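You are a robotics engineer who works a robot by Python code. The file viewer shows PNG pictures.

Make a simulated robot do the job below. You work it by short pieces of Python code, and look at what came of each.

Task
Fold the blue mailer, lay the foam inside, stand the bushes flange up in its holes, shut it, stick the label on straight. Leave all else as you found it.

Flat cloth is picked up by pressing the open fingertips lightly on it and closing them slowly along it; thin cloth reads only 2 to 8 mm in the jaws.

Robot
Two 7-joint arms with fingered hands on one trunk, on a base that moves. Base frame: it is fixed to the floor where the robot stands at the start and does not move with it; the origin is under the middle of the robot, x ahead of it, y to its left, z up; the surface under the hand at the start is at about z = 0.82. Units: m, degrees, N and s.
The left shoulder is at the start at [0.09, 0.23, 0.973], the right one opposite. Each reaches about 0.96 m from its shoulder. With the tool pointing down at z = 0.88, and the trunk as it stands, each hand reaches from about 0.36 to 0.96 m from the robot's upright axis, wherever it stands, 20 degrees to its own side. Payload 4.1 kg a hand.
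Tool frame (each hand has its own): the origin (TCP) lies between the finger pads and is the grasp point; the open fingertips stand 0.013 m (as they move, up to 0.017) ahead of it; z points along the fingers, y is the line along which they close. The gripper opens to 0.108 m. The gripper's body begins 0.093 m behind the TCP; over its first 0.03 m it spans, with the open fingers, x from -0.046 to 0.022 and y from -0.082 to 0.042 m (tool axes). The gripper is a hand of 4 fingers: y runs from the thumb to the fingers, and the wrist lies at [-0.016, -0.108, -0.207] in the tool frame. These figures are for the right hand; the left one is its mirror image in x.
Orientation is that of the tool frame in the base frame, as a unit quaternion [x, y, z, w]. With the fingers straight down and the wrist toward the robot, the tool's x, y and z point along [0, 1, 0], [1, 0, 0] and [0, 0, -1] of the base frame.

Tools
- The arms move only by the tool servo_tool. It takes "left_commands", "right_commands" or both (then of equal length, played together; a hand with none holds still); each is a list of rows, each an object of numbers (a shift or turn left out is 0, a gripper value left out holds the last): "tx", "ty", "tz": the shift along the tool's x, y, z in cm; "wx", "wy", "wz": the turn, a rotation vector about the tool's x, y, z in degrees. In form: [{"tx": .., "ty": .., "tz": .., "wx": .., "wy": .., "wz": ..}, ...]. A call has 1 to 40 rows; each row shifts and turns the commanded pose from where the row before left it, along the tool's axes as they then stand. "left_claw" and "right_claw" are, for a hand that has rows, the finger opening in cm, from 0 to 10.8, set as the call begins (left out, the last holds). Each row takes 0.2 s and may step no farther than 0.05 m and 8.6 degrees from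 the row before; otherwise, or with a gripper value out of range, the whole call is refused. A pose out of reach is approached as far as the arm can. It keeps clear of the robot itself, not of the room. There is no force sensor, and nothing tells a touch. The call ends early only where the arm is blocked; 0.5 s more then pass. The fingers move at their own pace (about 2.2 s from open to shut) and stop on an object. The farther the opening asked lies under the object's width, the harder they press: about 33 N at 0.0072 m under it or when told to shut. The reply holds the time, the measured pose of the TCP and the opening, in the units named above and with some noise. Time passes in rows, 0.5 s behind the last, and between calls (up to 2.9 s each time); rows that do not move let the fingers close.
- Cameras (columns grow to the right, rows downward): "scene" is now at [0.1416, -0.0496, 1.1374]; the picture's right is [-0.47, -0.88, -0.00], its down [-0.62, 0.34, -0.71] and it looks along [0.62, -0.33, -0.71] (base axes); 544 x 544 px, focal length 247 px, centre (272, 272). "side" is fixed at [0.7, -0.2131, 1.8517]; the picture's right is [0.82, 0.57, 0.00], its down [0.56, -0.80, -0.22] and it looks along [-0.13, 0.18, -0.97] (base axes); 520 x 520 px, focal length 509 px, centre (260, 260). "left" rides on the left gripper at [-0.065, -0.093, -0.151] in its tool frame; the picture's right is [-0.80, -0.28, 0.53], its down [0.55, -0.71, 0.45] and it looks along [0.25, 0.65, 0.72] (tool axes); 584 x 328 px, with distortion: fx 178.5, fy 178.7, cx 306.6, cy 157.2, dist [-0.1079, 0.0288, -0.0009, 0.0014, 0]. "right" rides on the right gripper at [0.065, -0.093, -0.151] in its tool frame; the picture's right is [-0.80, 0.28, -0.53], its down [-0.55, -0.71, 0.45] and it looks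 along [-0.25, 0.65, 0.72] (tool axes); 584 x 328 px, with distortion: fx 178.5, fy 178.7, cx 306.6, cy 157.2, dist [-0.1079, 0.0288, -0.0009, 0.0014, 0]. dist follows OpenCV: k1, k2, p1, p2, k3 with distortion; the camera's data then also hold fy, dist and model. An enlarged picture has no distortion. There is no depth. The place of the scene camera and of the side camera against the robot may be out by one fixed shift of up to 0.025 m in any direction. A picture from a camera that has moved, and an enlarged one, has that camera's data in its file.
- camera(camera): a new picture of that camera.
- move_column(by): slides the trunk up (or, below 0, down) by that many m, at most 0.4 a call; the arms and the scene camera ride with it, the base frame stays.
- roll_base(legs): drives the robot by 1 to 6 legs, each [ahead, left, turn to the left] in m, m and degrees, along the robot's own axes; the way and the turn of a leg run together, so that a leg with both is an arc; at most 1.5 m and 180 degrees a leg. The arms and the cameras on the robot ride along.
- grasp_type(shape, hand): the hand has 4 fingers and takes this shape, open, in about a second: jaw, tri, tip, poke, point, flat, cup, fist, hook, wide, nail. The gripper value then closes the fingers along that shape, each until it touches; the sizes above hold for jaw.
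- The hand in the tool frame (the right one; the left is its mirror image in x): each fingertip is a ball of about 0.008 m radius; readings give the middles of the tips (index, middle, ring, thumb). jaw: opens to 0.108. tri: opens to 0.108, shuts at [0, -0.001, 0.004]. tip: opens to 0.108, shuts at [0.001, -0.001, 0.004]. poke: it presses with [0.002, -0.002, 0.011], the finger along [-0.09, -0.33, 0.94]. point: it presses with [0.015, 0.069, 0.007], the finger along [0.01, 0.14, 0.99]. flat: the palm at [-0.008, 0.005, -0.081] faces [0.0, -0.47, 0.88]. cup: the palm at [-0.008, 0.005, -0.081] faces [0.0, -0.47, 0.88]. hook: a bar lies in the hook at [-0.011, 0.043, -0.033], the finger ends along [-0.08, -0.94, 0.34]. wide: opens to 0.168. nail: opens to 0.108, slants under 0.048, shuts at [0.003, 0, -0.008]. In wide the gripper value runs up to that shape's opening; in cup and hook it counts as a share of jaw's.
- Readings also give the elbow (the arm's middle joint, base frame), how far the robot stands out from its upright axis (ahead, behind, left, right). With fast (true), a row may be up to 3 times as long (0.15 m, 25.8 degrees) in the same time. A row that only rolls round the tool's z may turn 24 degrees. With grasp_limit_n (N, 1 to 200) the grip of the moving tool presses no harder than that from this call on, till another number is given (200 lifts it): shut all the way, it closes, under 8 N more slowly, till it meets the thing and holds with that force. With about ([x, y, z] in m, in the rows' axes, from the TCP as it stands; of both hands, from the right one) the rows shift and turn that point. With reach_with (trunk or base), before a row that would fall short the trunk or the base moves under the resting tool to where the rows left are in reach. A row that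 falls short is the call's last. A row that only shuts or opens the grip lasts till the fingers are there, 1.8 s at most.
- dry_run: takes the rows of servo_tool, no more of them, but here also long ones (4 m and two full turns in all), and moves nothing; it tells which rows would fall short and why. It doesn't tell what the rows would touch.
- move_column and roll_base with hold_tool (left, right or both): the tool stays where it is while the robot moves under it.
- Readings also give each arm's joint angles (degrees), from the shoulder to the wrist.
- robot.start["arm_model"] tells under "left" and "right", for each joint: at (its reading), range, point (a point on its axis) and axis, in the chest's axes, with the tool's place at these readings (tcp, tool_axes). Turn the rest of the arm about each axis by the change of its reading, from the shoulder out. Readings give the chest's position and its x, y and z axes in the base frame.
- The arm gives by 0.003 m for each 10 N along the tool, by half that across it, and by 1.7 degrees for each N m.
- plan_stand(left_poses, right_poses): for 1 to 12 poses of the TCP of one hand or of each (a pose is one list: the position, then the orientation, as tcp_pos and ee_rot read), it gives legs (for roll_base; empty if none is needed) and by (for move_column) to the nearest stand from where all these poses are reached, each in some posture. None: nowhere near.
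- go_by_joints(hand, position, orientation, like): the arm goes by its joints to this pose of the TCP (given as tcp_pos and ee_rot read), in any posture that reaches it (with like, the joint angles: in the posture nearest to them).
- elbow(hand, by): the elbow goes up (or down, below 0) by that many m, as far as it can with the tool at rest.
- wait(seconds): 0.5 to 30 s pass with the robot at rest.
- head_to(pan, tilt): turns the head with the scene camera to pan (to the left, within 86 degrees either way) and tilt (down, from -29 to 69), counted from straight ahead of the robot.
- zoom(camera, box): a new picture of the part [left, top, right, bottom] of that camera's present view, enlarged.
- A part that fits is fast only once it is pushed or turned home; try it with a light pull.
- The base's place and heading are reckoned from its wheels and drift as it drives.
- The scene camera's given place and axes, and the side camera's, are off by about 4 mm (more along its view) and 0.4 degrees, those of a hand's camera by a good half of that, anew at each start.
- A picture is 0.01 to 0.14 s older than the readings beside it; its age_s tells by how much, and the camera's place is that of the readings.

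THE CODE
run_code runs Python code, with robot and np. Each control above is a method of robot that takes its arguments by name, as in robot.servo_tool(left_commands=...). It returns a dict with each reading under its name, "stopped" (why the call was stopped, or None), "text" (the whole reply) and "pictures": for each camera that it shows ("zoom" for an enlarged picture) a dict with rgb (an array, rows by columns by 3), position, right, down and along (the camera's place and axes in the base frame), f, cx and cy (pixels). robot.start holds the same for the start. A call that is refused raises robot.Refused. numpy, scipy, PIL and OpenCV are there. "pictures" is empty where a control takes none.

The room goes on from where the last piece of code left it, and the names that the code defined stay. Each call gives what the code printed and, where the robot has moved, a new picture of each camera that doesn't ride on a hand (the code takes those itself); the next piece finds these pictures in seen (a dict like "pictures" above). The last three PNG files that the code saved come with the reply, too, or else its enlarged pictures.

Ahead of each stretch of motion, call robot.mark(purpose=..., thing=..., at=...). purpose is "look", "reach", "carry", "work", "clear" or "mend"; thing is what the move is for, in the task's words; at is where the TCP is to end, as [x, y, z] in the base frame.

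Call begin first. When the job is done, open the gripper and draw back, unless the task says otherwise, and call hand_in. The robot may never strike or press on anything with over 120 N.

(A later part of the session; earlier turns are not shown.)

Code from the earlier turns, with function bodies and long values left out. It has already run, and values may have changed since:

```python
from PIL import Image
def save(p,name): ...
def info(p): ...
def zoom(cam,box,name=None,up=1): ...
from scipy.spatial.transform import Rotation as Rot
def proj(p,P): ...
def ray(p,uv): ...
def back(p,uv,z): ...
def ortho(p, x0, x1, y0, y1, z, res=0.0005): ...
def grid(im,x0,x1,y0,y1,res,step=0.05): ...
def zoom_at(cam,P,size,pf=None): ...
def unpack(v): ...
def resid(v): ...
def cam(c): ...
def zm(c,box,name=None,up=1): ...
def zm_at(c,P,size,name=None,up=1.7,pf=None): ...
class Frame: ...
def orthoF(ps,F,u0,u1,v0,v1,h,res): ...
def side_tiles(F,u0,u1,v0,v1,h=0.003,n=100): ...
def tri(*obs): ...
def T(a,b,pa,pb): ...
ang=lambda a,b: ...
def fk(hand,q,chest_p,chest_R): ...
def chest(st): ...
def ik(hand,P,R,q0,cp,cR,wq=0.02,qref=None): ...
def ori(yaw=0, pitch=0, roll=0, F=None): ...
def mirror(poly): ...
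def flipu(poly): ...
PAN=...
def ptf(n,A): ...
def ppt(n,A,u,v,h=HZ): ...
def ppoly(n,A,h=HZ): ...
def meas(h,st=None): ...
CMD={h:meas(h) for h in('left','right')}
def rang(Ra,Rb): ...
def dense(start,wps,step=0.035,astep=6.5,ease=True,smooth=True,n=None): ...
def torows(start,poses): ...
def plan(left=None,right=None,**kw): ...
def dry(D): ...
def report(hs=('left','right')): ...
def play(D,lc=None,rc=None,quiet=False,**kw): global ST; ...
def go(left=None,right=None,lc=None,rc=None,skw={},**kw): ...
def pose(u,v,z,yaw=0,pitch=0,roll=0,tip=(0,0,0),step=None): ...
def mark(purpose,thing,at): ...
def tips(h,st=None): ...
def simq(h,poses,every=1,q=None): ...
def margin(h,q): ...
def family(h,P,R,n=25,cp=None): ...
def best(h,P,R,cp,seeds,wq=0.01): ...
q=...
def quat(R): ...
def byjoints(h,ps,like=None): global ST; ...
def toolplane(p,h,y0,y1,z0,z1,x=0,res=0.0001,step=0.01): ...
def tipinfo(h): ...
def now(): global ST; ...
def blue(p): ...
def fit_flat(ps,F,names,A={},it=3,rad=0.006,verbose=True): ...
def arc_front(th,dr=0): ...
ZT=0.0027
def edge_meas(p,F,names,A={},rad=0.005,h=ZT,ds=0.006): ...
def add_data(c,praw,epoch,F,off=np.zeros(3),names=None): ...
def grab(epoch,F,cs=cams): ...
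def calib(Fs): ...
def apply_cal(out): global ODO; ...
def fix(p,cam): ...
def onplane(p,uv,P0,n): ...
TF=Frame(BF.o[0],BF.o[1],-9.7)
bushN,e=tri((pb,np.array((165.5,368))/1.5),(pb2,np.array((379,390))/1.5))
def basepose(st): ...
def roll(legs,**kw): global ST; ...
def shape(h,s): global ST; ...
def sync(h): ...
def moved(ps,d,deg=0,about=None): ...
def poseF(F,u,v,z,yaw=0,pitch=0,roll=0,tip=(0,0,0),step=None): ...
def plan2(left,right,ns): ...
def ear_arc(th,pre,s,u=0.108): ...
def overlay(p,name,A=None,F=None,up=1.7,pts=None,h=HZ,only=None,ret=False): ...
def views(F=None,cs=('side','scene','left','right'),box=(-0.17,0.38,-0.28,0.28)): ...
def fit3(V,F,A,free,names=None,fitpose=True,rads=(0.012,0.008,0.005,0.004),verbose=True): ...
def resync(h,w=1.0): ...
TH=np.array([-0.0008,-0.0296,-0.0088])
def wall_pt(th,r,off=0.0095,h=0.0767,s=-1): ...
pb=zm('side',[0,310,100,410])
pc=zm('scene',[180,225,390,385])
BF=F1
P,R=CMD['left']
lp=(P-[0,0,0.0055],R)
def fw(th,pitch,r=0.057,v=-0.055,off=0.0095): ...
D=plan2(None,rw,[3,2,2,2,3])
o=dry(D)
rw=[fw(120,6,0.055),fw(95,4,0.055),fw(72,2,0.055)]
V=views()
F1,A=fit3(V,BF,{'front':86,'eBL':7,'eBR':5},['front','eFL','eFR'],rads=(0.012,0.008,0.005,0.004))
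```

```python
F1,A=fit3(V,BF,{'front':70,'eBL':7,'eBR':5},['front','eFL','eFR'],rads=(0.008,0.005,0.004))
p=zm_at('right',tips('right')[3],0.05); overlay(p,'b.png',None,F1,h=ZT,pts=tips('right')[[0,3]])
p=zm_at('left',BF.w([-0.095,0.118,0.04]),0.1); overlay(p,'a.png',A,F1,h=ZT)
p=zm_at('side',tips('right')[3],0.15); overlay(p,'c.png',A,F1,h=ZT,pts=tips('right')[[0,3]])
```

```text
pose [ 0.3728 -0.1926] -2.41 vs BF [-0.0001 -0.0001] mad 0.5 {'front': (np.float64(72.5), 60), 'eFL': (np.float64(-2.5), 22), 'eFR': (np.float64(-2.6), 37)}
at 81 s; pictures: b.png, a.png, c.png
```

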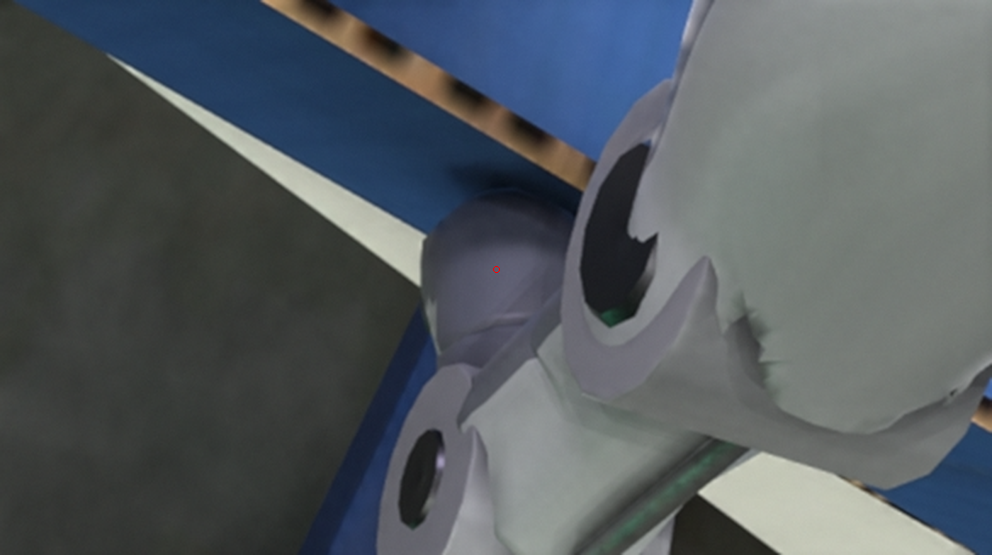

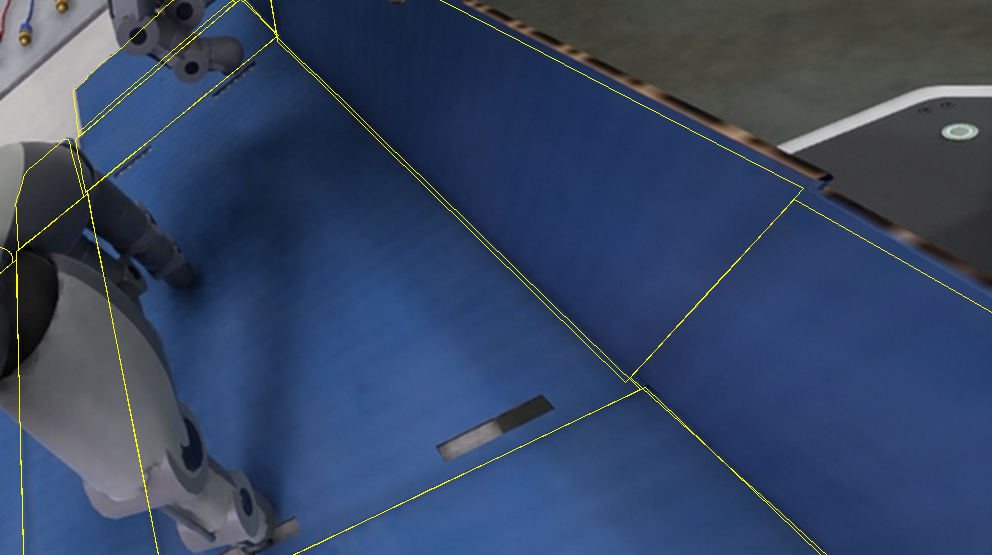

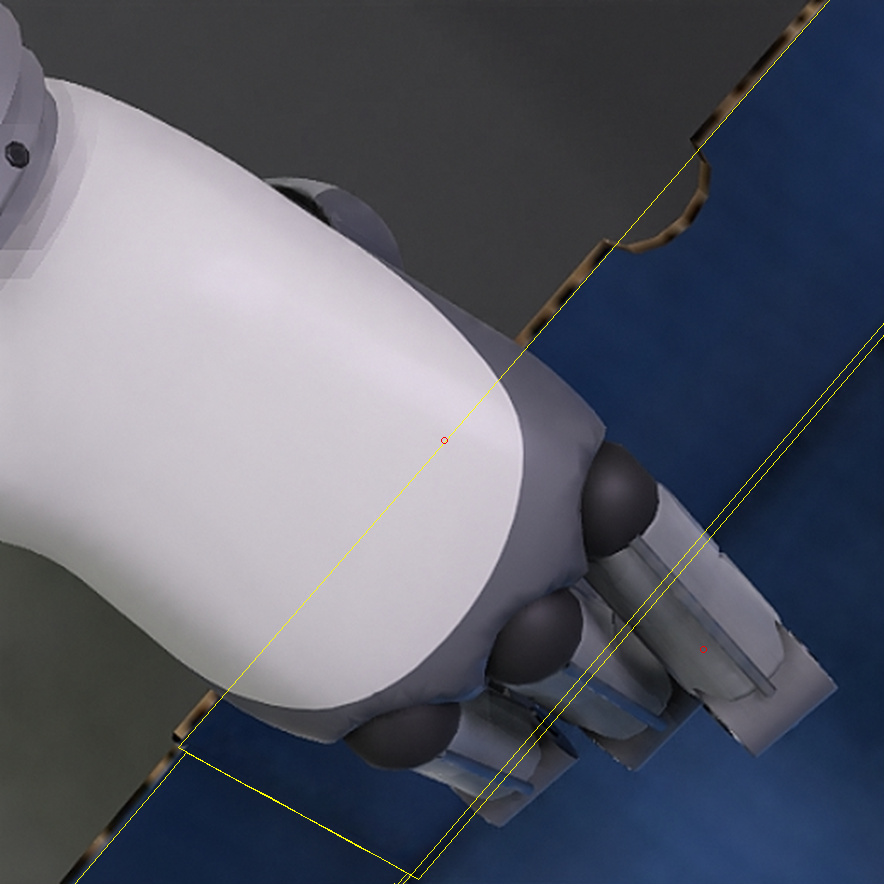

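```python
HZ=0.0027
rw=[pose(-0.121,-0.055,0.047,0,0,tip=TH)]
mark('work','front wall of the blue mailer',rw[-1][0]); play(plan2(None,rw,[2])); tipinfo('right')
V=views(); F1,A=fit3(V,BF,{'front':66,'eBL':7,'eBR':5},['front','eFL','eFR'],rads=(0.012,0.008,0.005,0.004))
p=zm_at('right',tips('right')[3],0.05); overlay(p,'b.png',None,F1,h=ZT,pts=tips('right')[[0,3]])
p=zm_at('left',BF.w([-0.095,0.118,0.04]),0.1); overlay(p,'a.png',A,F1,h=ZT)
```

```text
t 81.5 rows 2
right BF [-0.0918 -0.0549  0.0378] err mm [-0.4 -0.7 -0.4] deg [-0.2  0.   0. ] gap 0.0445 nail q [18.6, 36.1, -71.5, 120.4, -7.3, -77.4, 72.9] elbow [-0.38 -0.35  0.23]
right [[-0.0005, 0.029, -0.0088], [-0.0091, -0.0045, -0.0509], [-0.0006, -0.0294, -0.0082]]
   BF [[-0.0628, -0.0554, 0.0467], [-0.0964, -0.064, 0.0887], [-0.1212, -0.0555, 0.0459]]
pose [ 0.3729 -0.1926] -2.41 vs BF [ 0.0001 -0.0001] mad 0.43 {'front': (np.float64(72.2), 64), 'eFL': (np.float64(-2.7), 24), 'eFR': (np.float64(-1.9), 36)}
at 81 s; pictures: scene, side, b.png, a.png
```

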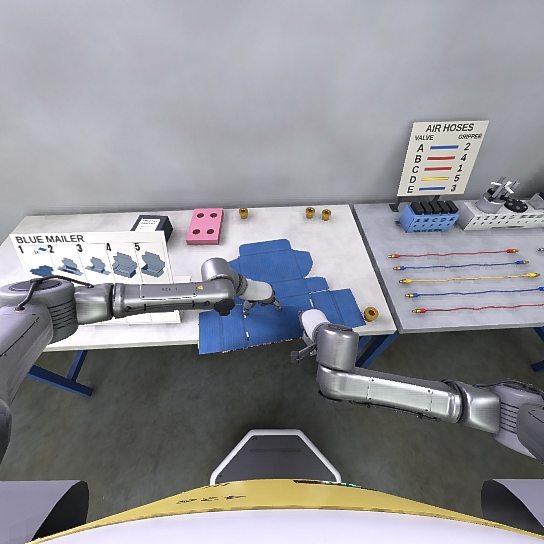

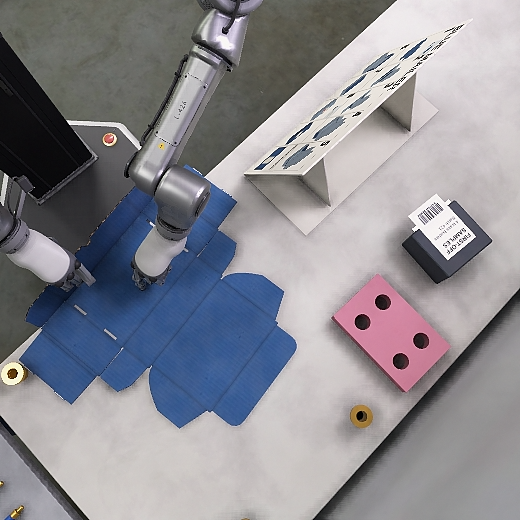

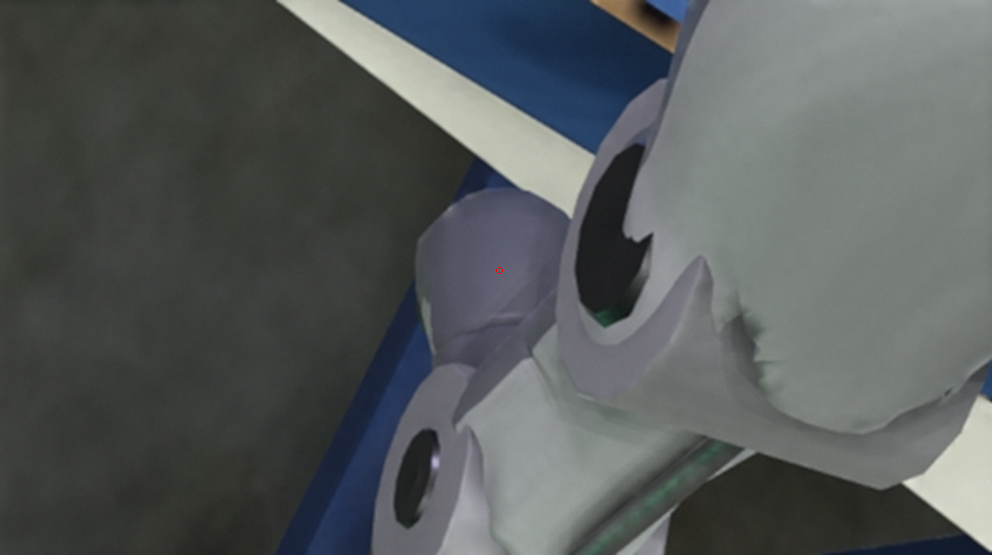

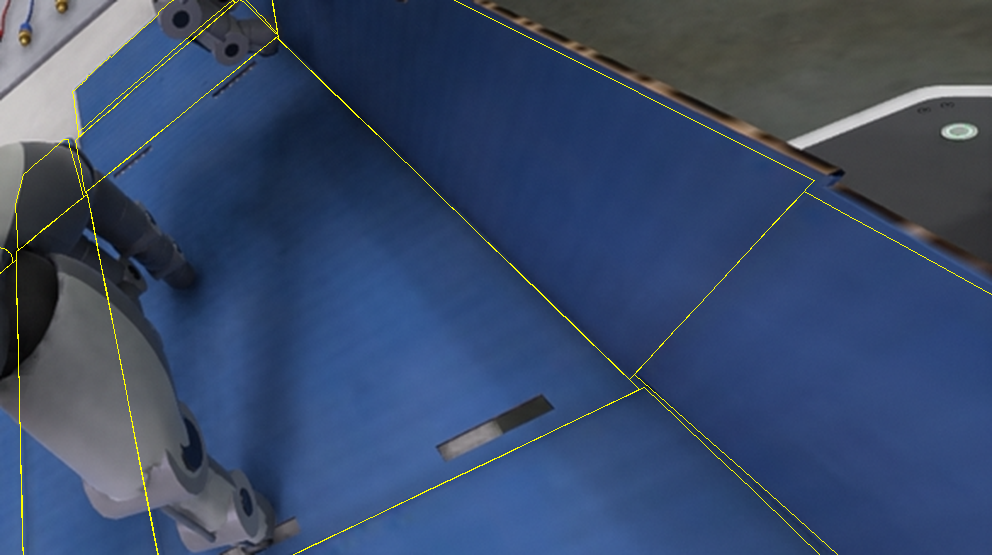

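```python
BF=F1; A={'front':70.5,'eBL':7,'eBR':5}
lw=[pose(0.028,0.058,0.035,-88,0)]
mark('reach','front wall of the blue mailer',CMD['right'][0])
rp=pose(-0.0935,-0.055,0.048,0,6,tip=(0,0,-0.008))
D=plan2(lw,[rp],[5]); play(D,rc=0.0,grasp_limit_n=10); tipinfo('right')
p=zm_at('right',tips('right')[3],0.09,'b.png')
p=zm_at('left',tips('right')[3],0.12,'a.png')
```

```text
t 82.9 rows 5
left BF [0.0292 0.0567 0.0337] err mm [ 1.2 -1.3 -1.3] deg [-0.2  0.1 -0.1] gap 0.0985 nail q [47.5, 40.7, -79.3, 102.7, 58.1, -36.8, -5.1] elbow [-0.08  0.47  0.35]
right BF [-0.0904 -0.0551  0.0405] err mm [ 2.2 -0.1  0.5] deg [-0.  -0.   0.2] gap 0.0145 nail q [15.6, 36.7, -72.2, 119.9, -16.2, -73.8, 75.1] elbow [-0.41 -0.35  0.23]
right [[0.0018, 0.0151, -0.0086], [-0.0091, -0.0045, -0.0509], [0.0009, -0.0149, -0.0092]]
   BF [[-0.0763, -0.0534, 0.0506], [-0.1003, -0.0642, 0.0907], [-0.1062, -0.0542, 0.0481]]
at 83 s; pictures: scene, side, b.png, a.png
```

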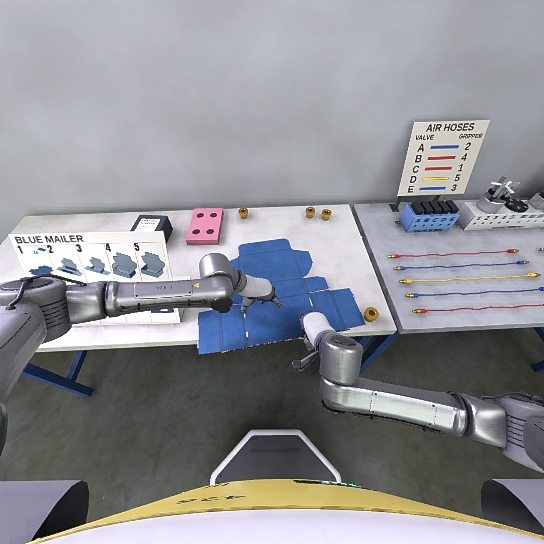

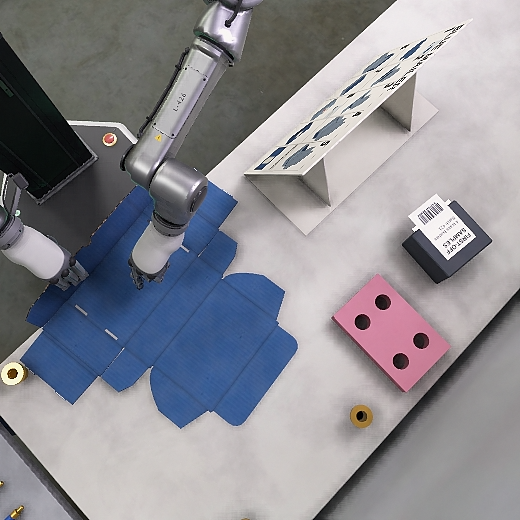

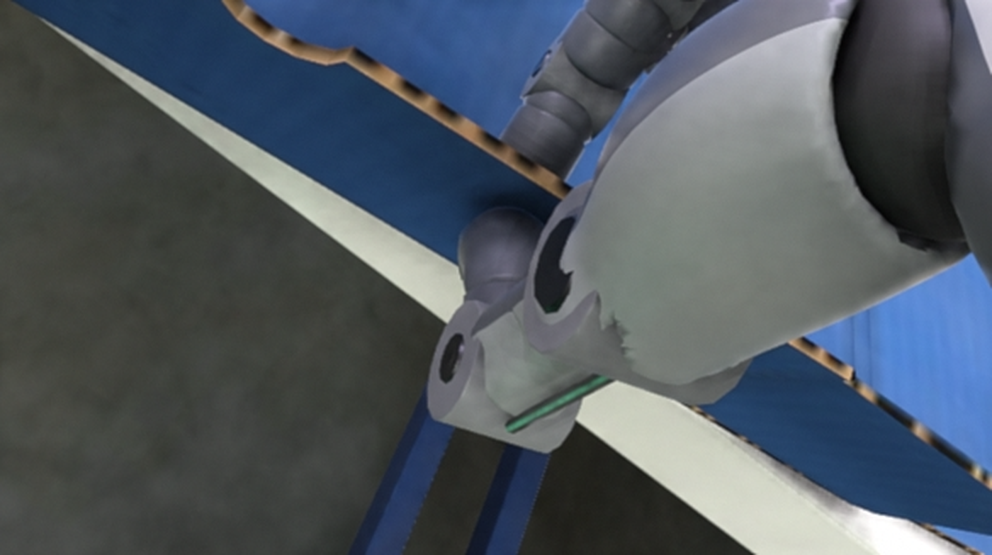

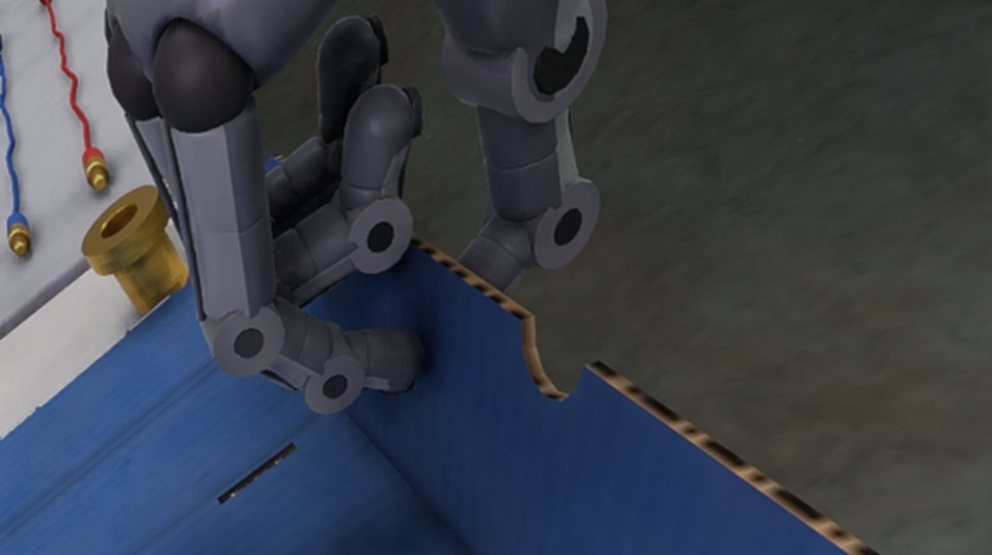

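```python
P,R=meas('right')
for nm,uv,x in(('mid DIP',(380,237),0.0),('idx PIP',(248,343),0.012),('idx DIP',(335,386),0.011),('idx MCP',(200,70),0.008),('th IP',(570,227),0.008),('th MP',(560,55),0.012)):
    print(nm,(R.T@(onplane(p,np.array(uv)/1.7,P+R[:,0]*x,R[:,0])-P)).round(4))
o3=TF.w([-0.1355,0.060,0]); BT=Frame(o3[0],o3[1],-9.7)
def carry(ps,F0,F1):
    return (F1.w(F0.l(ps[0])),F1.R@F0.R.T@ps[1])
def midF(F0,F1,t): o=F0.o+(F1.o-F0.o)*t; return Frame(o[0],o[1],F0.deg+(F1.deg-F0.deg)*t)
c=CMD['right']
rw=[c,carry(c,BF,midF(BF,BT,0.5)),carry(c,BF,BT)]
mark('carry','blue mailer, squared to the table edge',rw[-1][0])
play(plan2(None,rw,[1,3,3])); tipinfo('right')
V=views(BT); F1,A=fit3(V,BT,A,['front'],rads=(0.02,0.012,0.008,0.005,0.004)); print(TF.l(F1.o),F1.deg)
pc=zm('scene',[170,225,390,385]); overlay(pc,'a.png',A,F1,h=ZT,up=2)
```

```text
mid DIP [ 0.      0.0037 -0.0353]
idx PIP [ 0.012   0.0413 -0.0378]
idx DIP [ 0.011   0.0264 -0.0158]
idx MCP [ 0.008   0.0295 -0.0854]
th IP [ 0.008  -0.0351 -0.0162]
th MP [ 0.012  -0.0343 -0.0522]
t 85.3 rows 7
right BF [-0.1052 -0.0128  0.0404] err mm [2.1 1.1 0.4] deg [ 0.   0.3 -0. ] gap 0.0001 nail q [13.6, 27.8, -73.8, 117.7, -22.0, -83.8, 78.5] elbow [-0.41 -0.3   0.2 ]
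right [[0.0032, 0.0072, -0.0083], [-0.0089, -0.0029, -0.0631], [0.0012, -0.0085, -0.0085]]
   BF [[-0.0986, -0.0105, 0.0494], [-0.1158, -0.0208, 0.1028], [-0.1144, -0.0105, 0.048]]
pose [ 0.3657 -0.1604] -10.04 vs BF [-0.0085  0.0319] mad 0.58 {'front': (np.float64(75.2), 70)}
[-0.1359  0.063   0.    ] -10.044206585469256
at 85 s; pictures: scene, side, a.png
```

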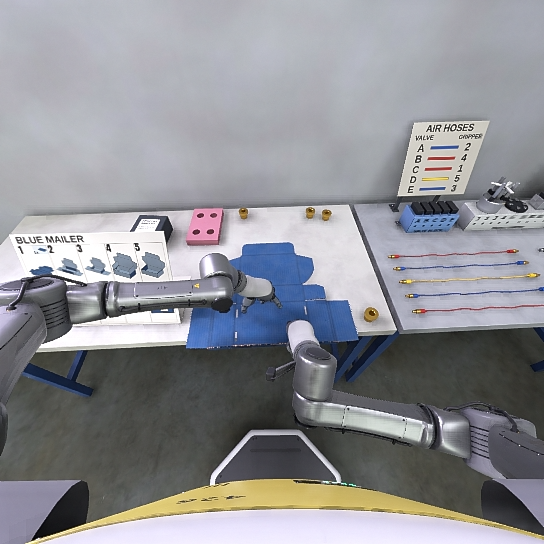

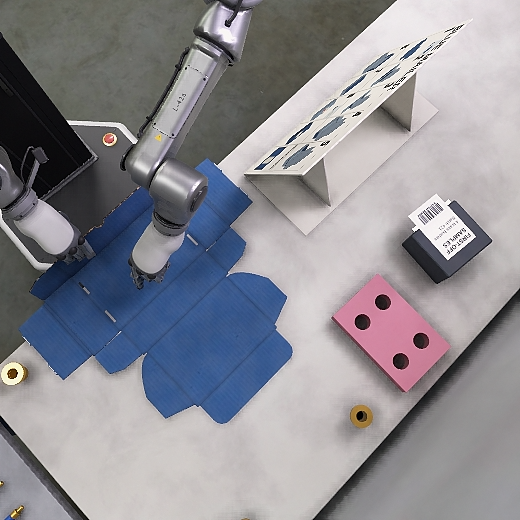

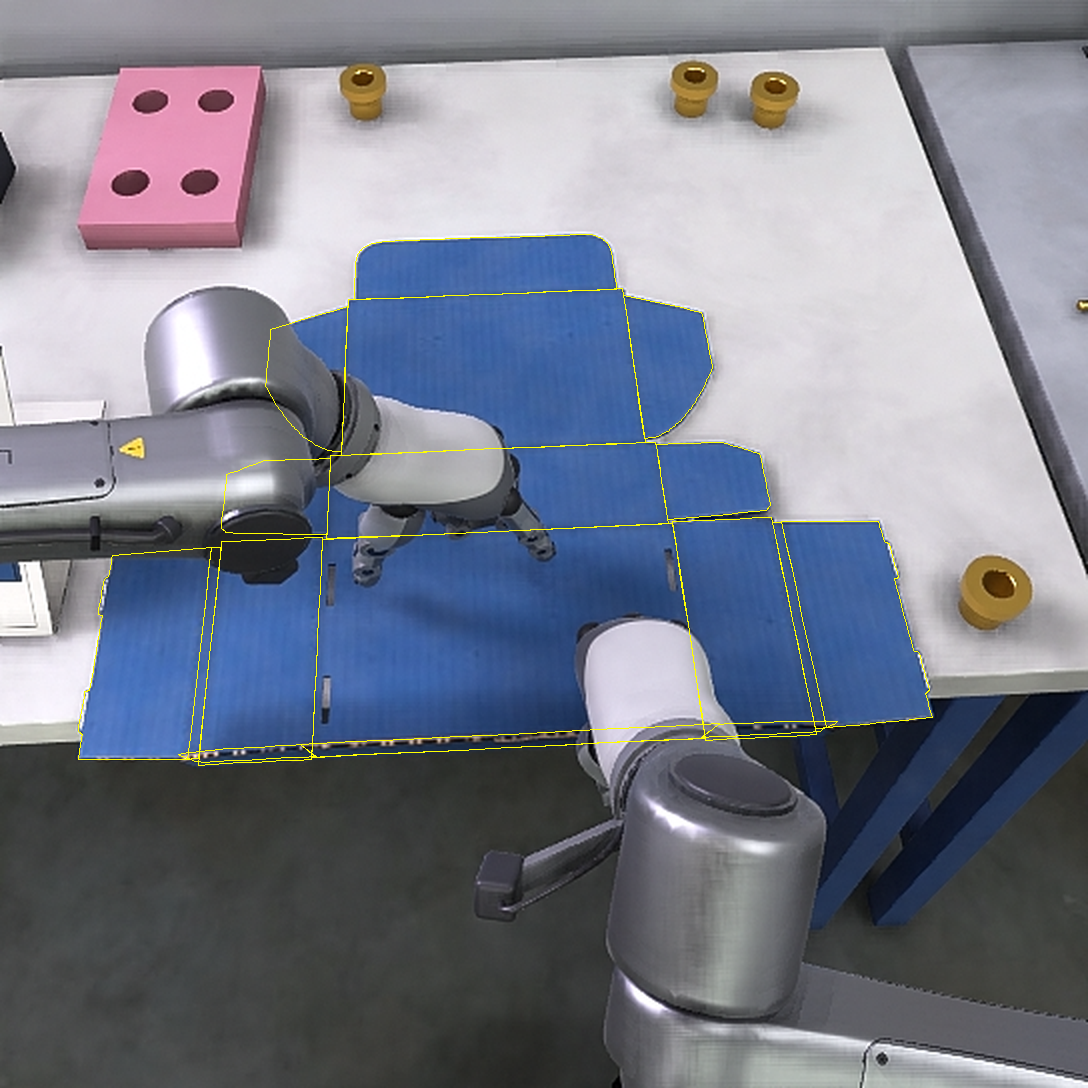

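```python
BF=F1; A['front']=70.5
IXO=np.array([-0.0001,0.0597,0.0047])
def seg(a,b,r,n=4): return [(*(np.array(a)+(np.array(b)-np.array(a))*t),r) for t in np.linspace(0,1,n)]
def hand_spheres(h,shape_='nail',gap=0.104):
    g=gap/2+0.008; S={}
    if shape_=='nail' and gap<0.05:
        S['index']=seg((0,g,-0.0085),(0.002,g+0.014,-0.02),0.008,3)+seg((0.002,g+0.014,-0.02),(0.004,0.0413+(g-0.015)*0.9,-0.04),0.009,3)+seg((0.004,0.0413+(g-0.015)*0.9,-0.04),(0.008,0.03,-0.085),0.009)
        S['thumb']=seg((0,-g,-0.0085),(-0.003,-g-0.023,-0.019),0.0085,3)+seg((-0.003,-g-0.023,-0.019),(0,-g*0.7-0.024,-0.055),0.010)+seg((0,-g*0.7-0.024,-0.055),(0.005,-0.04,-0.105),0.015)
    else:
        def fin(x,xm,dz=0): return seg((x,g,0.004+dz),(x,g+0.003,-0.018+dz),0.008,3)+seg((x,g+0.003,-0.018+dz),(x,0.03+0.42*g,-0.043+dz),0.009,3)+seg((x,0.03+0.42*g,-0.043+dz),(xm,0.03,-0.085),0.009)
        S['index']=fin(0.0 if shape_ in('nail','tip') else 0.009,0.008)
        if shape_ in('jaw','tri'): S['middle']=fin(-0.01,-0.012)
        if shape_=='jaw': S['ring']=fin(-0.028,-0.032,-0.004)
        S['thumb']=seg((-0.005,-g,0.003),(-0.005,-g-0.003,-0.023),0.0085,3)+seg((-0.005,-g-0.003,-0.023),(0,-0.022-0.5*g,-0.058),0.011)+seg((0,-0.022-0.5*g,-0.058),(0.005,-0.04,-0.105),0.015)
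    cur=[]
    if shape_ in('nail','tip'): cur+=[(-0.009,0)]
    if shape_ in('nail','tip','tri'): cur+=[(-0.028,-0.008)]
    S['curled']=sum([seg((x,0.0345,-0.038+dz),(x,0.004,-0.035+dz),0.0085)+seg((x,0.0345,-0.038+dz),(x-0.003,0.03,-0.085),0.009)+seg((x,0.004,-0.035+dz),(x,-0.005,-0.052+dz),0.008,2) for x,dz in cur],[])
    S['palm']=sum([seg((x,0.02,-0.096),(x*0.8-0.003,-0.06,-0.148),0.018,5) for x in(0.005,-0.012,-0.03)],[])
    S['wrist']=[(-0.016,-0.075,-0.163,0.036),(-0.016,-0.108,-0.207,0.052)]
    S['cam']=[(0.068,-0.099,-0.158,0.02),(0.04,-0.09,-0.165,0.012)]
    out={}
    for k_,v in S.items():
        if not v: continue
        v=np.array(v,float)
        if h=='left': v[:,0]*=-1
        out[k_]=v
    return out
from matplotlib.path import Path as MPath
def panel_dist(n,A,X):
    R_,t=ptf(n,A); q=(X-t)@R_; poly=np.array(PAN[n][3]); ins=MPath(poly).contains_points(q[:,:2])
    a=poly;b=np.roll(poly,-1,0); ab=b-a; s=np.clip(((q[:,None,:2]-a)*ab).sum(-1)/(ab*ab).sum(-1),0,1); d2=np.linalg.norm(q[:,None,:2]-(a+s[...,None]*ab),axis=-1).min(1); d2[ins]=0
    return np.hypot(d2,np.maximum(np.abs(q[:,2]-ZT/2)-ZT/2,0))
def clear(h,ps,A,shape_='nail',gap=0.104,thr=0.006,T=None,skip=()):
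    out=[]
    for k_,S in hand_spheres(h,shape_,gap).items():
        X=BF.l(S[:,:3]@ps[1].T+ps[0]); onT=TF.l(BF.w(X))[:,0]>-0.19
        if onT.any() and (X[onT,2]-S[onT,3]).min()<thr: out.append((k_,'table',round((X[onT,2]-S[onT,3]).min()*1000)))
        if T is not None: X=(X-T[1])@T[0]
        for n in PAN:
            if n in skip: continue
            d=(panel_dist(n,A,X)-S[:,3]).min()
            if d<thr: out.append((k_,n,round(d*1000)))
    return out
def hh(pl,pr,sl=('nail',0.1),sr=('nail',0.1)):
    a=np.vstack(list(hand_spheres('left',*sl).values()));b=np.vstack(list(hand_spheres('right',*sr).values()))
    Xa=a[:,:3]@pl[1].T+pl[0];Xb=b[:,:3]@pr[1].T+pr[0]
    return round((np.linalg.norm(Xa[:,None]-Xb[None],axis=-1)-a[:,3][:,None]-b[:,3][None]).min()*1000)
def rotF(axis,deg): return Rot.from_rotvec(BF.d(axis)*np.radians(deg)).as_matrix()
def palmup(u,v,z,phi,incl=20,dl=0):
    R=rotF([1,0,0],-dl)@rotF([0,-1,0],phi)@ori(-90,-(90-incl),0,BF); return (BF.w([u,v,z])-R@IXO,R)
def backpt(th,r=0.067,off=0.0105):
    a=np.radians(th); return 0.0767+r*np.cos(a)+off*np.sin(a), HZ+r*np.sin(a)-off*np.cos(a)
def tiltT(t,ue=-0.044):
    R_=Rot.from_euler('y',-t,degrees=True).as_matrix(); p=np.array([ue,0,0]); return R_,p-R_@p
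At={**A,'back':-13,'lid':-8}
print('tilted back top',tiltT(17)[0]@ppt('back',At,0.1455,0,0)+tiltT(17)[1],tiltT(17)[0]@ppt('tuck',At,0.358,0,0)+tiltT(17)[1])
for v in(-0.21,-0.17,-0.14,-0.112): print(v,clear('right',palmup(0.141,v,0.022,0),At,T=tiltT(17)))
for th in(25,45,70,95,115,132):
    u,z=backpt(th); ps=palmup(u,-0.11,z,0.5*th-8,20-th*0.08,th*0.1); print(th,clear('right',ps,{**A,'back':th,'lid':-5 if th<110 else -30}))
rw=[pose(-0.085,-0.07,0.11,-8,0),palmup(0.09,-0.215,0.075,15,45),palmup(0.141,-0.215,0.022,0)]
D=plan2(None,rw,[3,11,6]); o=dry(D); q=simq('right',D['right'],4)[-1]
_=simq('right',[palmup(0.141,-0.112,0.022,0)]+[palmup(backpt(th)[0],-0.11,backpt(th)[1],0.5*th-8,20-th*0.08,th*0.1) for th in(25,60,95,132)],q=q)
```

```text
Traceback (most recent call last):
  File "code58", line 30, in <module>
    from matplotlib.path import Path as MPath
ModuleNotFoundError: No module named 'matplotlib'
at 85 s; pictures: none, as the robot has not moved
```

```python
def inpoly(poly,q):
    a=poly;b=np.roll(poly,-1,0); x=q[:,None,0];y=q[:,None,1]
    c=((a[:,1]>y)!=(b[:,1]>y))&(x<(b[:,0]-a[:,0])*(y-a[:,1])/(b[:,1]-a[:,1]+1e-12)+a[:,0]); return c.sum(1)%2==1
def panel_dist(n,A,X):
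    R_,t=ptf(n,A); q=(X-t)@R_; poly=np.array(PAN[n][3]); ins=inpoly(poly,q)
    a=poly;b=np.roll(poly,-1,0); ab=b-a; s=np.clip(((q[:,None,:2]-a)*ab).sum(-1)/(ab*ab).sum(-1),0,1); d2=np.linalg.norm(q[:,None,:2]-(a+s[...,None]*ab),axis=-1).min(1); d2[ins]=0
    return np.hypot(d2,np.maximum(np.abs(q[:,2]-ZT/2)-ZT/2,0))
def clear(h,ps,A,shape_='nail',gap=0.104,thr=0.006,T=None,skip=()):
    out=[]
    for k_,S in hand_spheres(h,shape_,gap).items():
        X=BF.l(S[:,:3]@ps[1].T+ps[0]); onT=TF.l(BF.w(X))[:,0]>-0.19
        if onT.any() and (X[onT,2]-S[onT,3]).min()<thr: out.append((k_,'table',round((X[onT,2]-S[onT,3]).min()*1000)))
        if T is not None: X=(X-T[1])@T[0]
        for n in PAN:
            if n in skip: continue
            d=(panel_dist(n,A,X)-S[:,3]).min()
            if d<thr: out.append((k_,n,round(d*1000)))
    return out
def hh(pl,pr,sl=('nail',0.1),sr=('nail',0.1)):
    a=np.vstack(list(hand_spheres('left',*sl).values()));b=np.vstack(list(hand_spheres('right',*sr).values()))
    Xa=a[:,:3]@pl[1].T+pl[0];Xb=b[:,:3]@pr[1].T+pr[0]
    return round((np.linalg.norm(Xa[:,None]-Xb[None],axis=-1)-a[:,3][:,None]-b[:,3][None]).min()*1000)
def rotF(axis,deg): return Rot.from_rotvec(BF.d(axis)*np.radians(deg)).as_matrix()
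def palmup(u,v,z,phi,incl=20,dl=0):
    R=rotF([1,0,0],-dl)@rotF([0,-1,0],phi)@ori(-90,-(90-incl),0,BF); return (BF.w([u,v,z])-R@IXO,R)
def backpt(th,r=0.067,off=0.0105):
    a=np.radians(th); return 0.0767+r*np.cos(a)+off*np.sin(a), HZ+r*np.sin(a)-off*np.cos(a)
def tiltT(t,ue=-0.044):
    R_=Rot.from_euler('y',-t,degrees=True).as_matrix(); p=np.array([ue,0,0]); return R_,p-R_@p
At={**A,'back':-13,'lid':-8}
print('tilted back top',tiltT(17)[0]@ppt('back',At,0.1455,0,0)+tiltT(17)[1],tiltT(17)[0]@ppt('tuck',At,0.358,0,0)+tiltT(17)[1])
for v in(-0.21,-0.17,-0.14,-0.112): print(v,clear('right',palmup(0.141,v,0.022,0),At,T=tiltT(17)))
for th in(25,45,70,95,115,132):
    u,z=backpt(th); ps=palmup(u,-0.11,z,0.5*th-8,20-th*0.08,th*0.1); print(th,clear('right',ps,{**A,'back':th,'lid':-5 if th<110 else -30}))
rw=[pose(-0.085,-0.07,0.11,-8,0),palmup(0.09,-0.215,0.075,15,45),palmup(0.141,-0.215,0.022,0)]
D=plan2(None,rw,[3,11,6]); o=dry(D); q=simq('right',D['right'],4)[-1]
_=simq('right',[palmup(0.141,-0.112,0.022,0)]+[palmup(backpt(th)[0],-0.11,backpt(th)[1],0.5*th-8,20-th*0.08,th*0.1) for th in(25,60,95,132)],q=q)
```

```text
tilted back top [0.1395 0.     0.04  ] [0.3511 0.     0.0252]
-0.21 []
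-0.17 []
-0.14 [('index', 'eBR', 5), ('curled', 'eBR', 5)]
-0.112 [('index', 'eBR', -2)]
25 [('index', 'back', -1), ('index', 'eBR', -3), ('index', 'lid', 0), ('index', 'dR', 0)]
45 [('index', 'back', -1), ('index', 'eBR', -2), ('index', 'lid', 0), ('index', 'dR', 0)]
70 [('index', 'back', -1), ('index', 'eBR', -1), ('index', 'lid', 0), ('index', 'dR', 0)]
95 [('index', 'back', 0), ('index', 'eBR', 1), ('index', 'lid', 0), ('index', 'dR', 0)]
115 [('index', 'back', 0), ('index', 'eBR', 2), ('index', 'lid', 0), ('index', 'dR', -4)]
132 [('index', 'back', 0), ('index', 'eBR', 2), ('index', 'lid', 0), ('index', 'dR', -3)]
every row is in reach
right fingertips at the last pose, as now bent (base frame): [[0.472, -0.391, 0.896], [0.452, -0.436, 0.924], [0.433, -0.44, 0.929], [0.472, -0.386, 0.911]]
0 [ 14.  27. -71. 122. -18. -91.  77.] 0.0 0.0 elb [-0.34 -0.38  0.2 ] wr [-0.21 -0.07  0.27]
4 [  13.   22.  -57.  127.   -7. -103.   82.] 0.0 0.0 elb [-0.34 -0.35  0.19] wr [-0.17 -0.09  0.33]
8 [  12.   17.  -35.  121.    6. -103.   93.] 0.0 0.0 elb [-0.34 -0.32  0.19] wr [-0.08 -0.16  0.34]
12 [  16.   10.  -16.  110.   16. -104.  106.] 0.0 0.0 elb [-0.31 -0.29  0.19] wr [-0.01 -0.23  0.33]
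16 [  23.   10.   -3.   94.   32. -104.  105.] 0.0 0.0 elb [-0.26 -0.29  0.21] wr [ 0.07 -0.31  0.3 ]
19 [  31.   12.    4.   72.   45. -101.   97.] 0.0 0.0 elb [-0.21 -0.3   0.24] wr [ 0.12 -0.36  0.25]
0 [ 31.   3.  -1.  76.  39. -99. 104.] 0.0 0.0 elb [-0.22 -0.24  0.23] wr [ 0.12 -0.25  0.25]
1 [ 28.   3.  -2.  80.  38. -96. 103.] 0.0 0.0 elb [-0.23 -0.24  0.22] wr [ 0.11 -0.25  0.25]
2 [ 16.   2.  -5. 100.  33. -90.  96.] 0.0 0.0 elb [-0.31 -0.24  0.18] wr [ 0.02 -0.25  0.27]
3 [  3.   2.  -9. 113.  32. -78.  84.] 0.0 0.0 elb [-0.39 -0.24  0.16] wr [-0.06 -0.25  0.25]
4 [ -9.   5. -11. 116.  39. -59.  63.] 0.0 0.0 elb [-0.48 -0.26  0.16] wr [-0.14 -0.27  0.19]
at 85 s; pictures: scene, side
```

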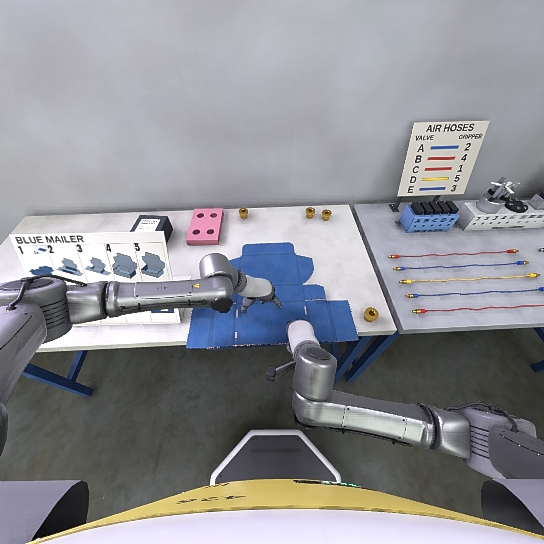

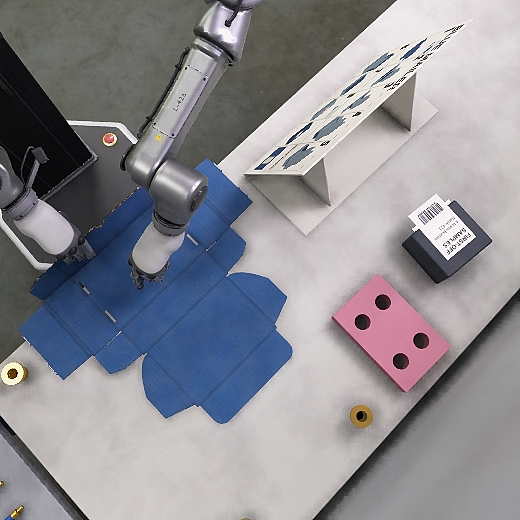

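```python
LM=np.array([0.0037,0,0.0033])
resync('left',0.6)
c=CMD['right']
rw=[c,pose(-0.088,-0.06,0.10,-5,0),palmup(0.09,-0.215,0.075,15,45),palmup(0.141,-0.215,0.02,0)]
lw=[CMD['left'],CMD['left'],pose(-0.06,0.022,0.028,-86.5,0,tip=LM),pose(-0.066,0.022,0.0105,-86.5,0,tip=LM)]
D=plan2(lw,rw,[2,3,11,6]); print([hh(a,b) for a,b in zip(D['left'],D['right'])])
D['left']+=[pose(-0.0668,0.022,0.007,-86.5,0,tip=LM),pose(-0.0675,0.022,0.004,-86.5,0,tip=LM),pose(-0.068,0.022,0.0025,-86.5,0,tip=LM)]
mark('reach','back wall of the blue mailer',rw[-1][0])
play(D,rc=10.8,grasp_limit_n=200); tipinfo('left'); tipinfo('right')
p=zm_at('right',tips('right')[0],0.2,'b.png')
p=zm_at('scene',BF.w([0.12,-0.1,0.02]),0.4,'a.png')
```

```text
[65, 65, 65, 66, 67, 69, 68, 69, 78, 77, 65, 69, 86, 103, 124, 143, 158, 173, 188, 201, 214, 225]
t 94.0 rows 25
left BF [-0.0727  0.02    0.0084] err mm [-1.  -1.8  2.6] deg [-0.2  0.4 -0.1] gap 0.1023 nail q [38.1, 41.1, -81.7, 112.8, 43.2, -39.8, -0.8] elbow [-0.18  0.44  0.31]
right BF [ 0.1423 -0.1976  0.0787] err mm [1.2 1.4 1. ] deg [ 0.  -0.1  0.1] gap 0.1053 nail q [30.6, 15.2, -2.2, 74.3, 50.4, -98.7, 101.1] elbow [-0.22 -0.32  0.24]
left [[-0.0003, 0.0579, 0.0048], [0.0104, -0.0036, -0.0516], [0.0067, -0.0567, 0.0032]]
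   BF [[-0.0693, -0.0378, 0.0038], [-0.0629, 0.0244, 0.0601], [-0.0696, 0.077, 0.005]]
right [[0.0001, 0.0608, 0.0033], [-0.0094, -0.0047, -0.0509], [-0.0068, -0.0609, 0.0024]]
   BF [[0.1423, -0.2153, 0.0204], [0.133, -0.2439, 0.1005], [0.1356, -0.1746, 0.1351]]
at 94 s; pictures: scene, side, b.png, a.png
```

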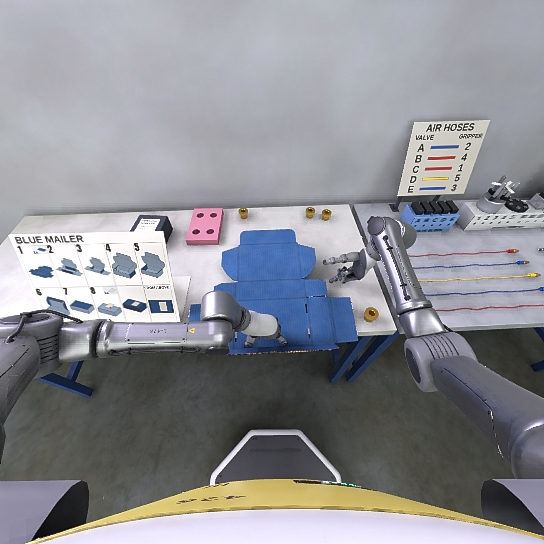

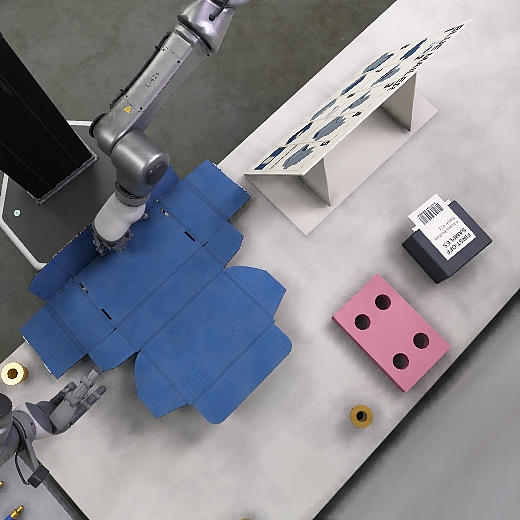

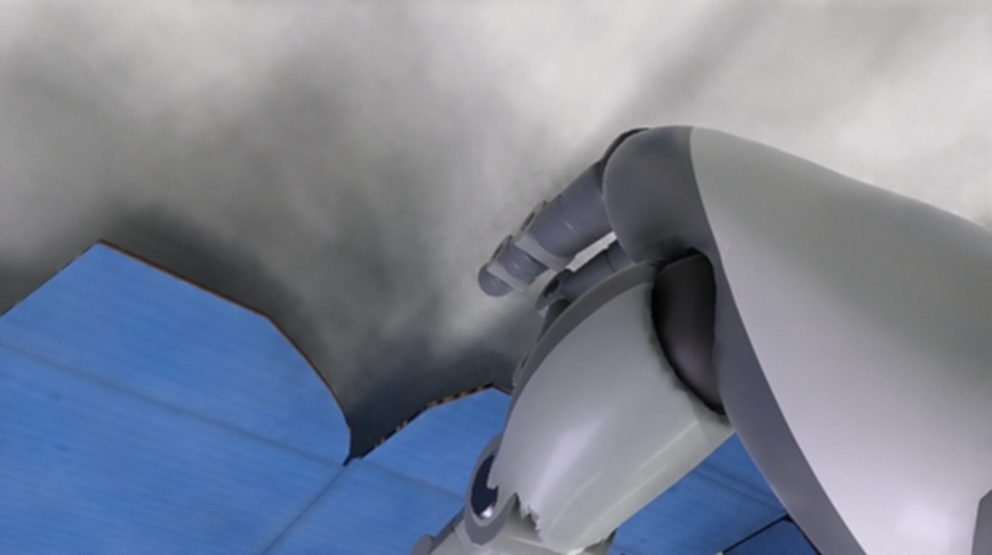

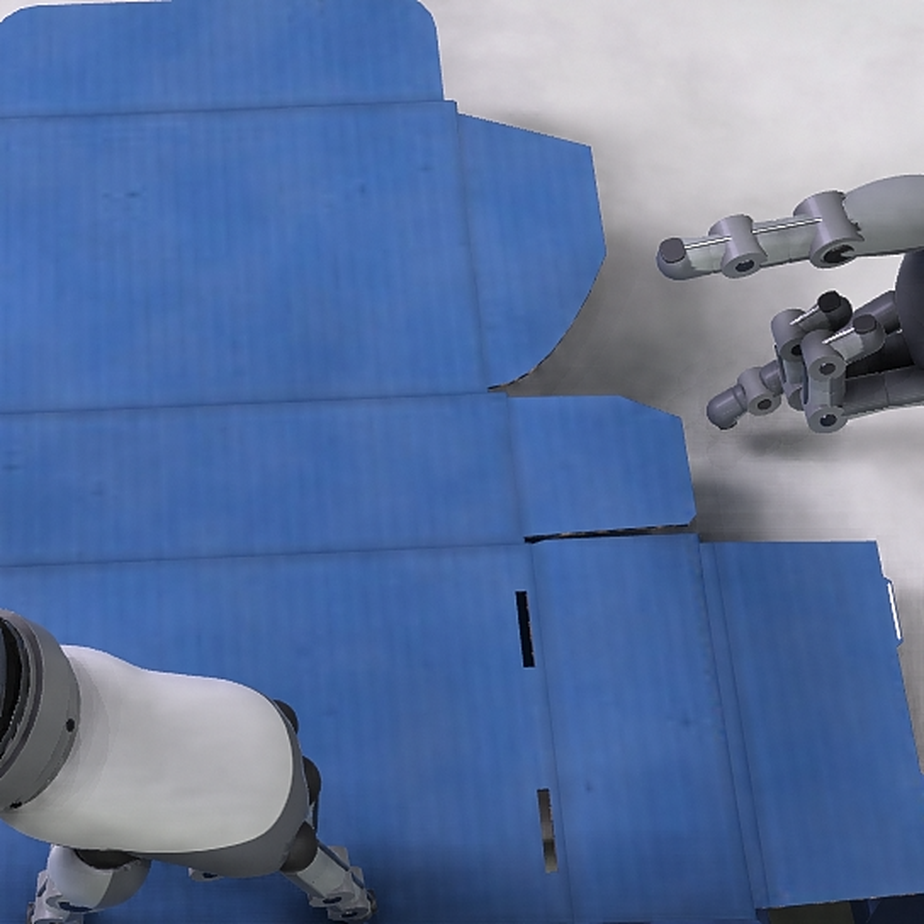

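```python
q1=p; q2=zm_at('right',tips('right')[0],0.2)
for nm,a,b in(('wall corner',(506,393),(355,458)),('chamfer',(622,397),(428,403)),('ear tip',(683,417),(491,384)),('flap corner',(591,146),(100,242)),('flap knee',(606,254),(272,320))):
    X,e=tri((q1,np.array(a)/1.7),(q2,np.array(b)/1.7)); print(nm,BF.l(X),e)
Image.new('RGB',(8,8)).save('a.png')
```

```text
wall corner [ 0.1403 -0.1182  0.0428] [0. 0.]
chamfer [ 0.1347 -0.1667  0.0448] [0.0006 0.0006]
ear tip [ 0.1222 -0.1906  0.0455] [0.0003 0.0003]
flap corner [ 0.2587 -0.1702  0.0672] [0.0005 0.0005]
flap knee [ 0.2032 -0.1699  0.0564] [0.0007 0.0007]
at 94 s; pictures: a.png
```

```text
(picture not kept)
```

```python
IXO=np.array([0.0001,0.0603,0.004])
def lhold(u,v,z,lean=15,yaw=-86.5,pitch=0.6):
    R=rotF([0,-1,0],lean)@ori(yaw,pitch,0,BF); return (BF.w([u,v,z])-R@LM,R)
resync('right',0.6)
rw=[palmup(0.1415,-0.18,0.025,0),palmup(0.1405,-0.111,0.0275,0)]
mark('reach','back wall of the blue mailer',rw[-1][0])
play(plan2(None,rw,[3,5]),quiet=True)
lw=[lhold(-0.064,0.022,0.014,0),lhold(-0.035,0.022,0.026,8),lhold(-0.012,0.022,0.018,15),lhold(-0.012,0.022,0.003,15)]
rw=[CMD['right']]*3+[palmup(0.1405,-0.111,0.0275,0)]
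mark('reach','floor of the blue mailer',lw[-1][0])
play(plan2(lw,rw,[2,2,2,4])); tipinfo('left'); tipinfo('right')
V=views(); F1,A=fit3(V,BF,{**A,'back':30},['back','lid'],rads=(0.02,0.012,0.008,0.005,0.004))
p=zm_at('right',tips('right')[0],0.2); overlay(p,'b.png',A,F1,h=ZT,pts=tips('right')[[0]])
p=zm_at('scene',BF.w([0.12,-0.05,0.04]),0.5); overlay(p,'a.png',A,F1,h=ZT,pts=tips('right')[[0]])
```

```text
t 98.6 rows 10
left BF [-0.0179  0.0174  0.0168] err mm [-1.5 -4.4 11.6] deg [0.3 0.4 0.2] gap 0.1008 nail q [34.5, 39.4, -78.0, 109.7, 26.9, -38.7, -1.9] elbow [-0.19  0.43  0.29]
right BF [ 0.1403 -0.0943  0.0863] err mm [-0.1 -0.2  0.8] deg [ 0.2 -0.1 -0. ] gap 0.0987 nail q [30.7, 12.1, -13.6, 79.6, 51.2, -93.2, 113.1] elbow [-0.22 -0.29  0.24]
left [[0.0007, 0.0548, 0.0053], [0.0104, -0.0036, -0.0516], [0.0062, -0.0611, 0.0004]]
   BF [[-0.0129, -0.0373, 0.013], [-0.0219, 0.0219, 0.0692], [-0.0151, 0.0788, 0.0168]]
right [[-0.0001, 0.0547, 0.0046], [-0.0094, -0.0047, -0.0509], [-0.0068, -0.0609, 0.0024]]
   BF [[0.1402, -0.1085, 0.0333], [0.1309, -0.1406, 0.1079], [0.1334, -0.0714, 0.1428]]
pose [ 0.3748 -0.162 ] -9.37 vs BF [0.0092 0.    ] mad 0.51 {'back': (np.float64(40.8), 6), 'lid': (np.float64(-18.9), 5)}
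at 107 s; pictures: scene, side, b.png, a.png
```

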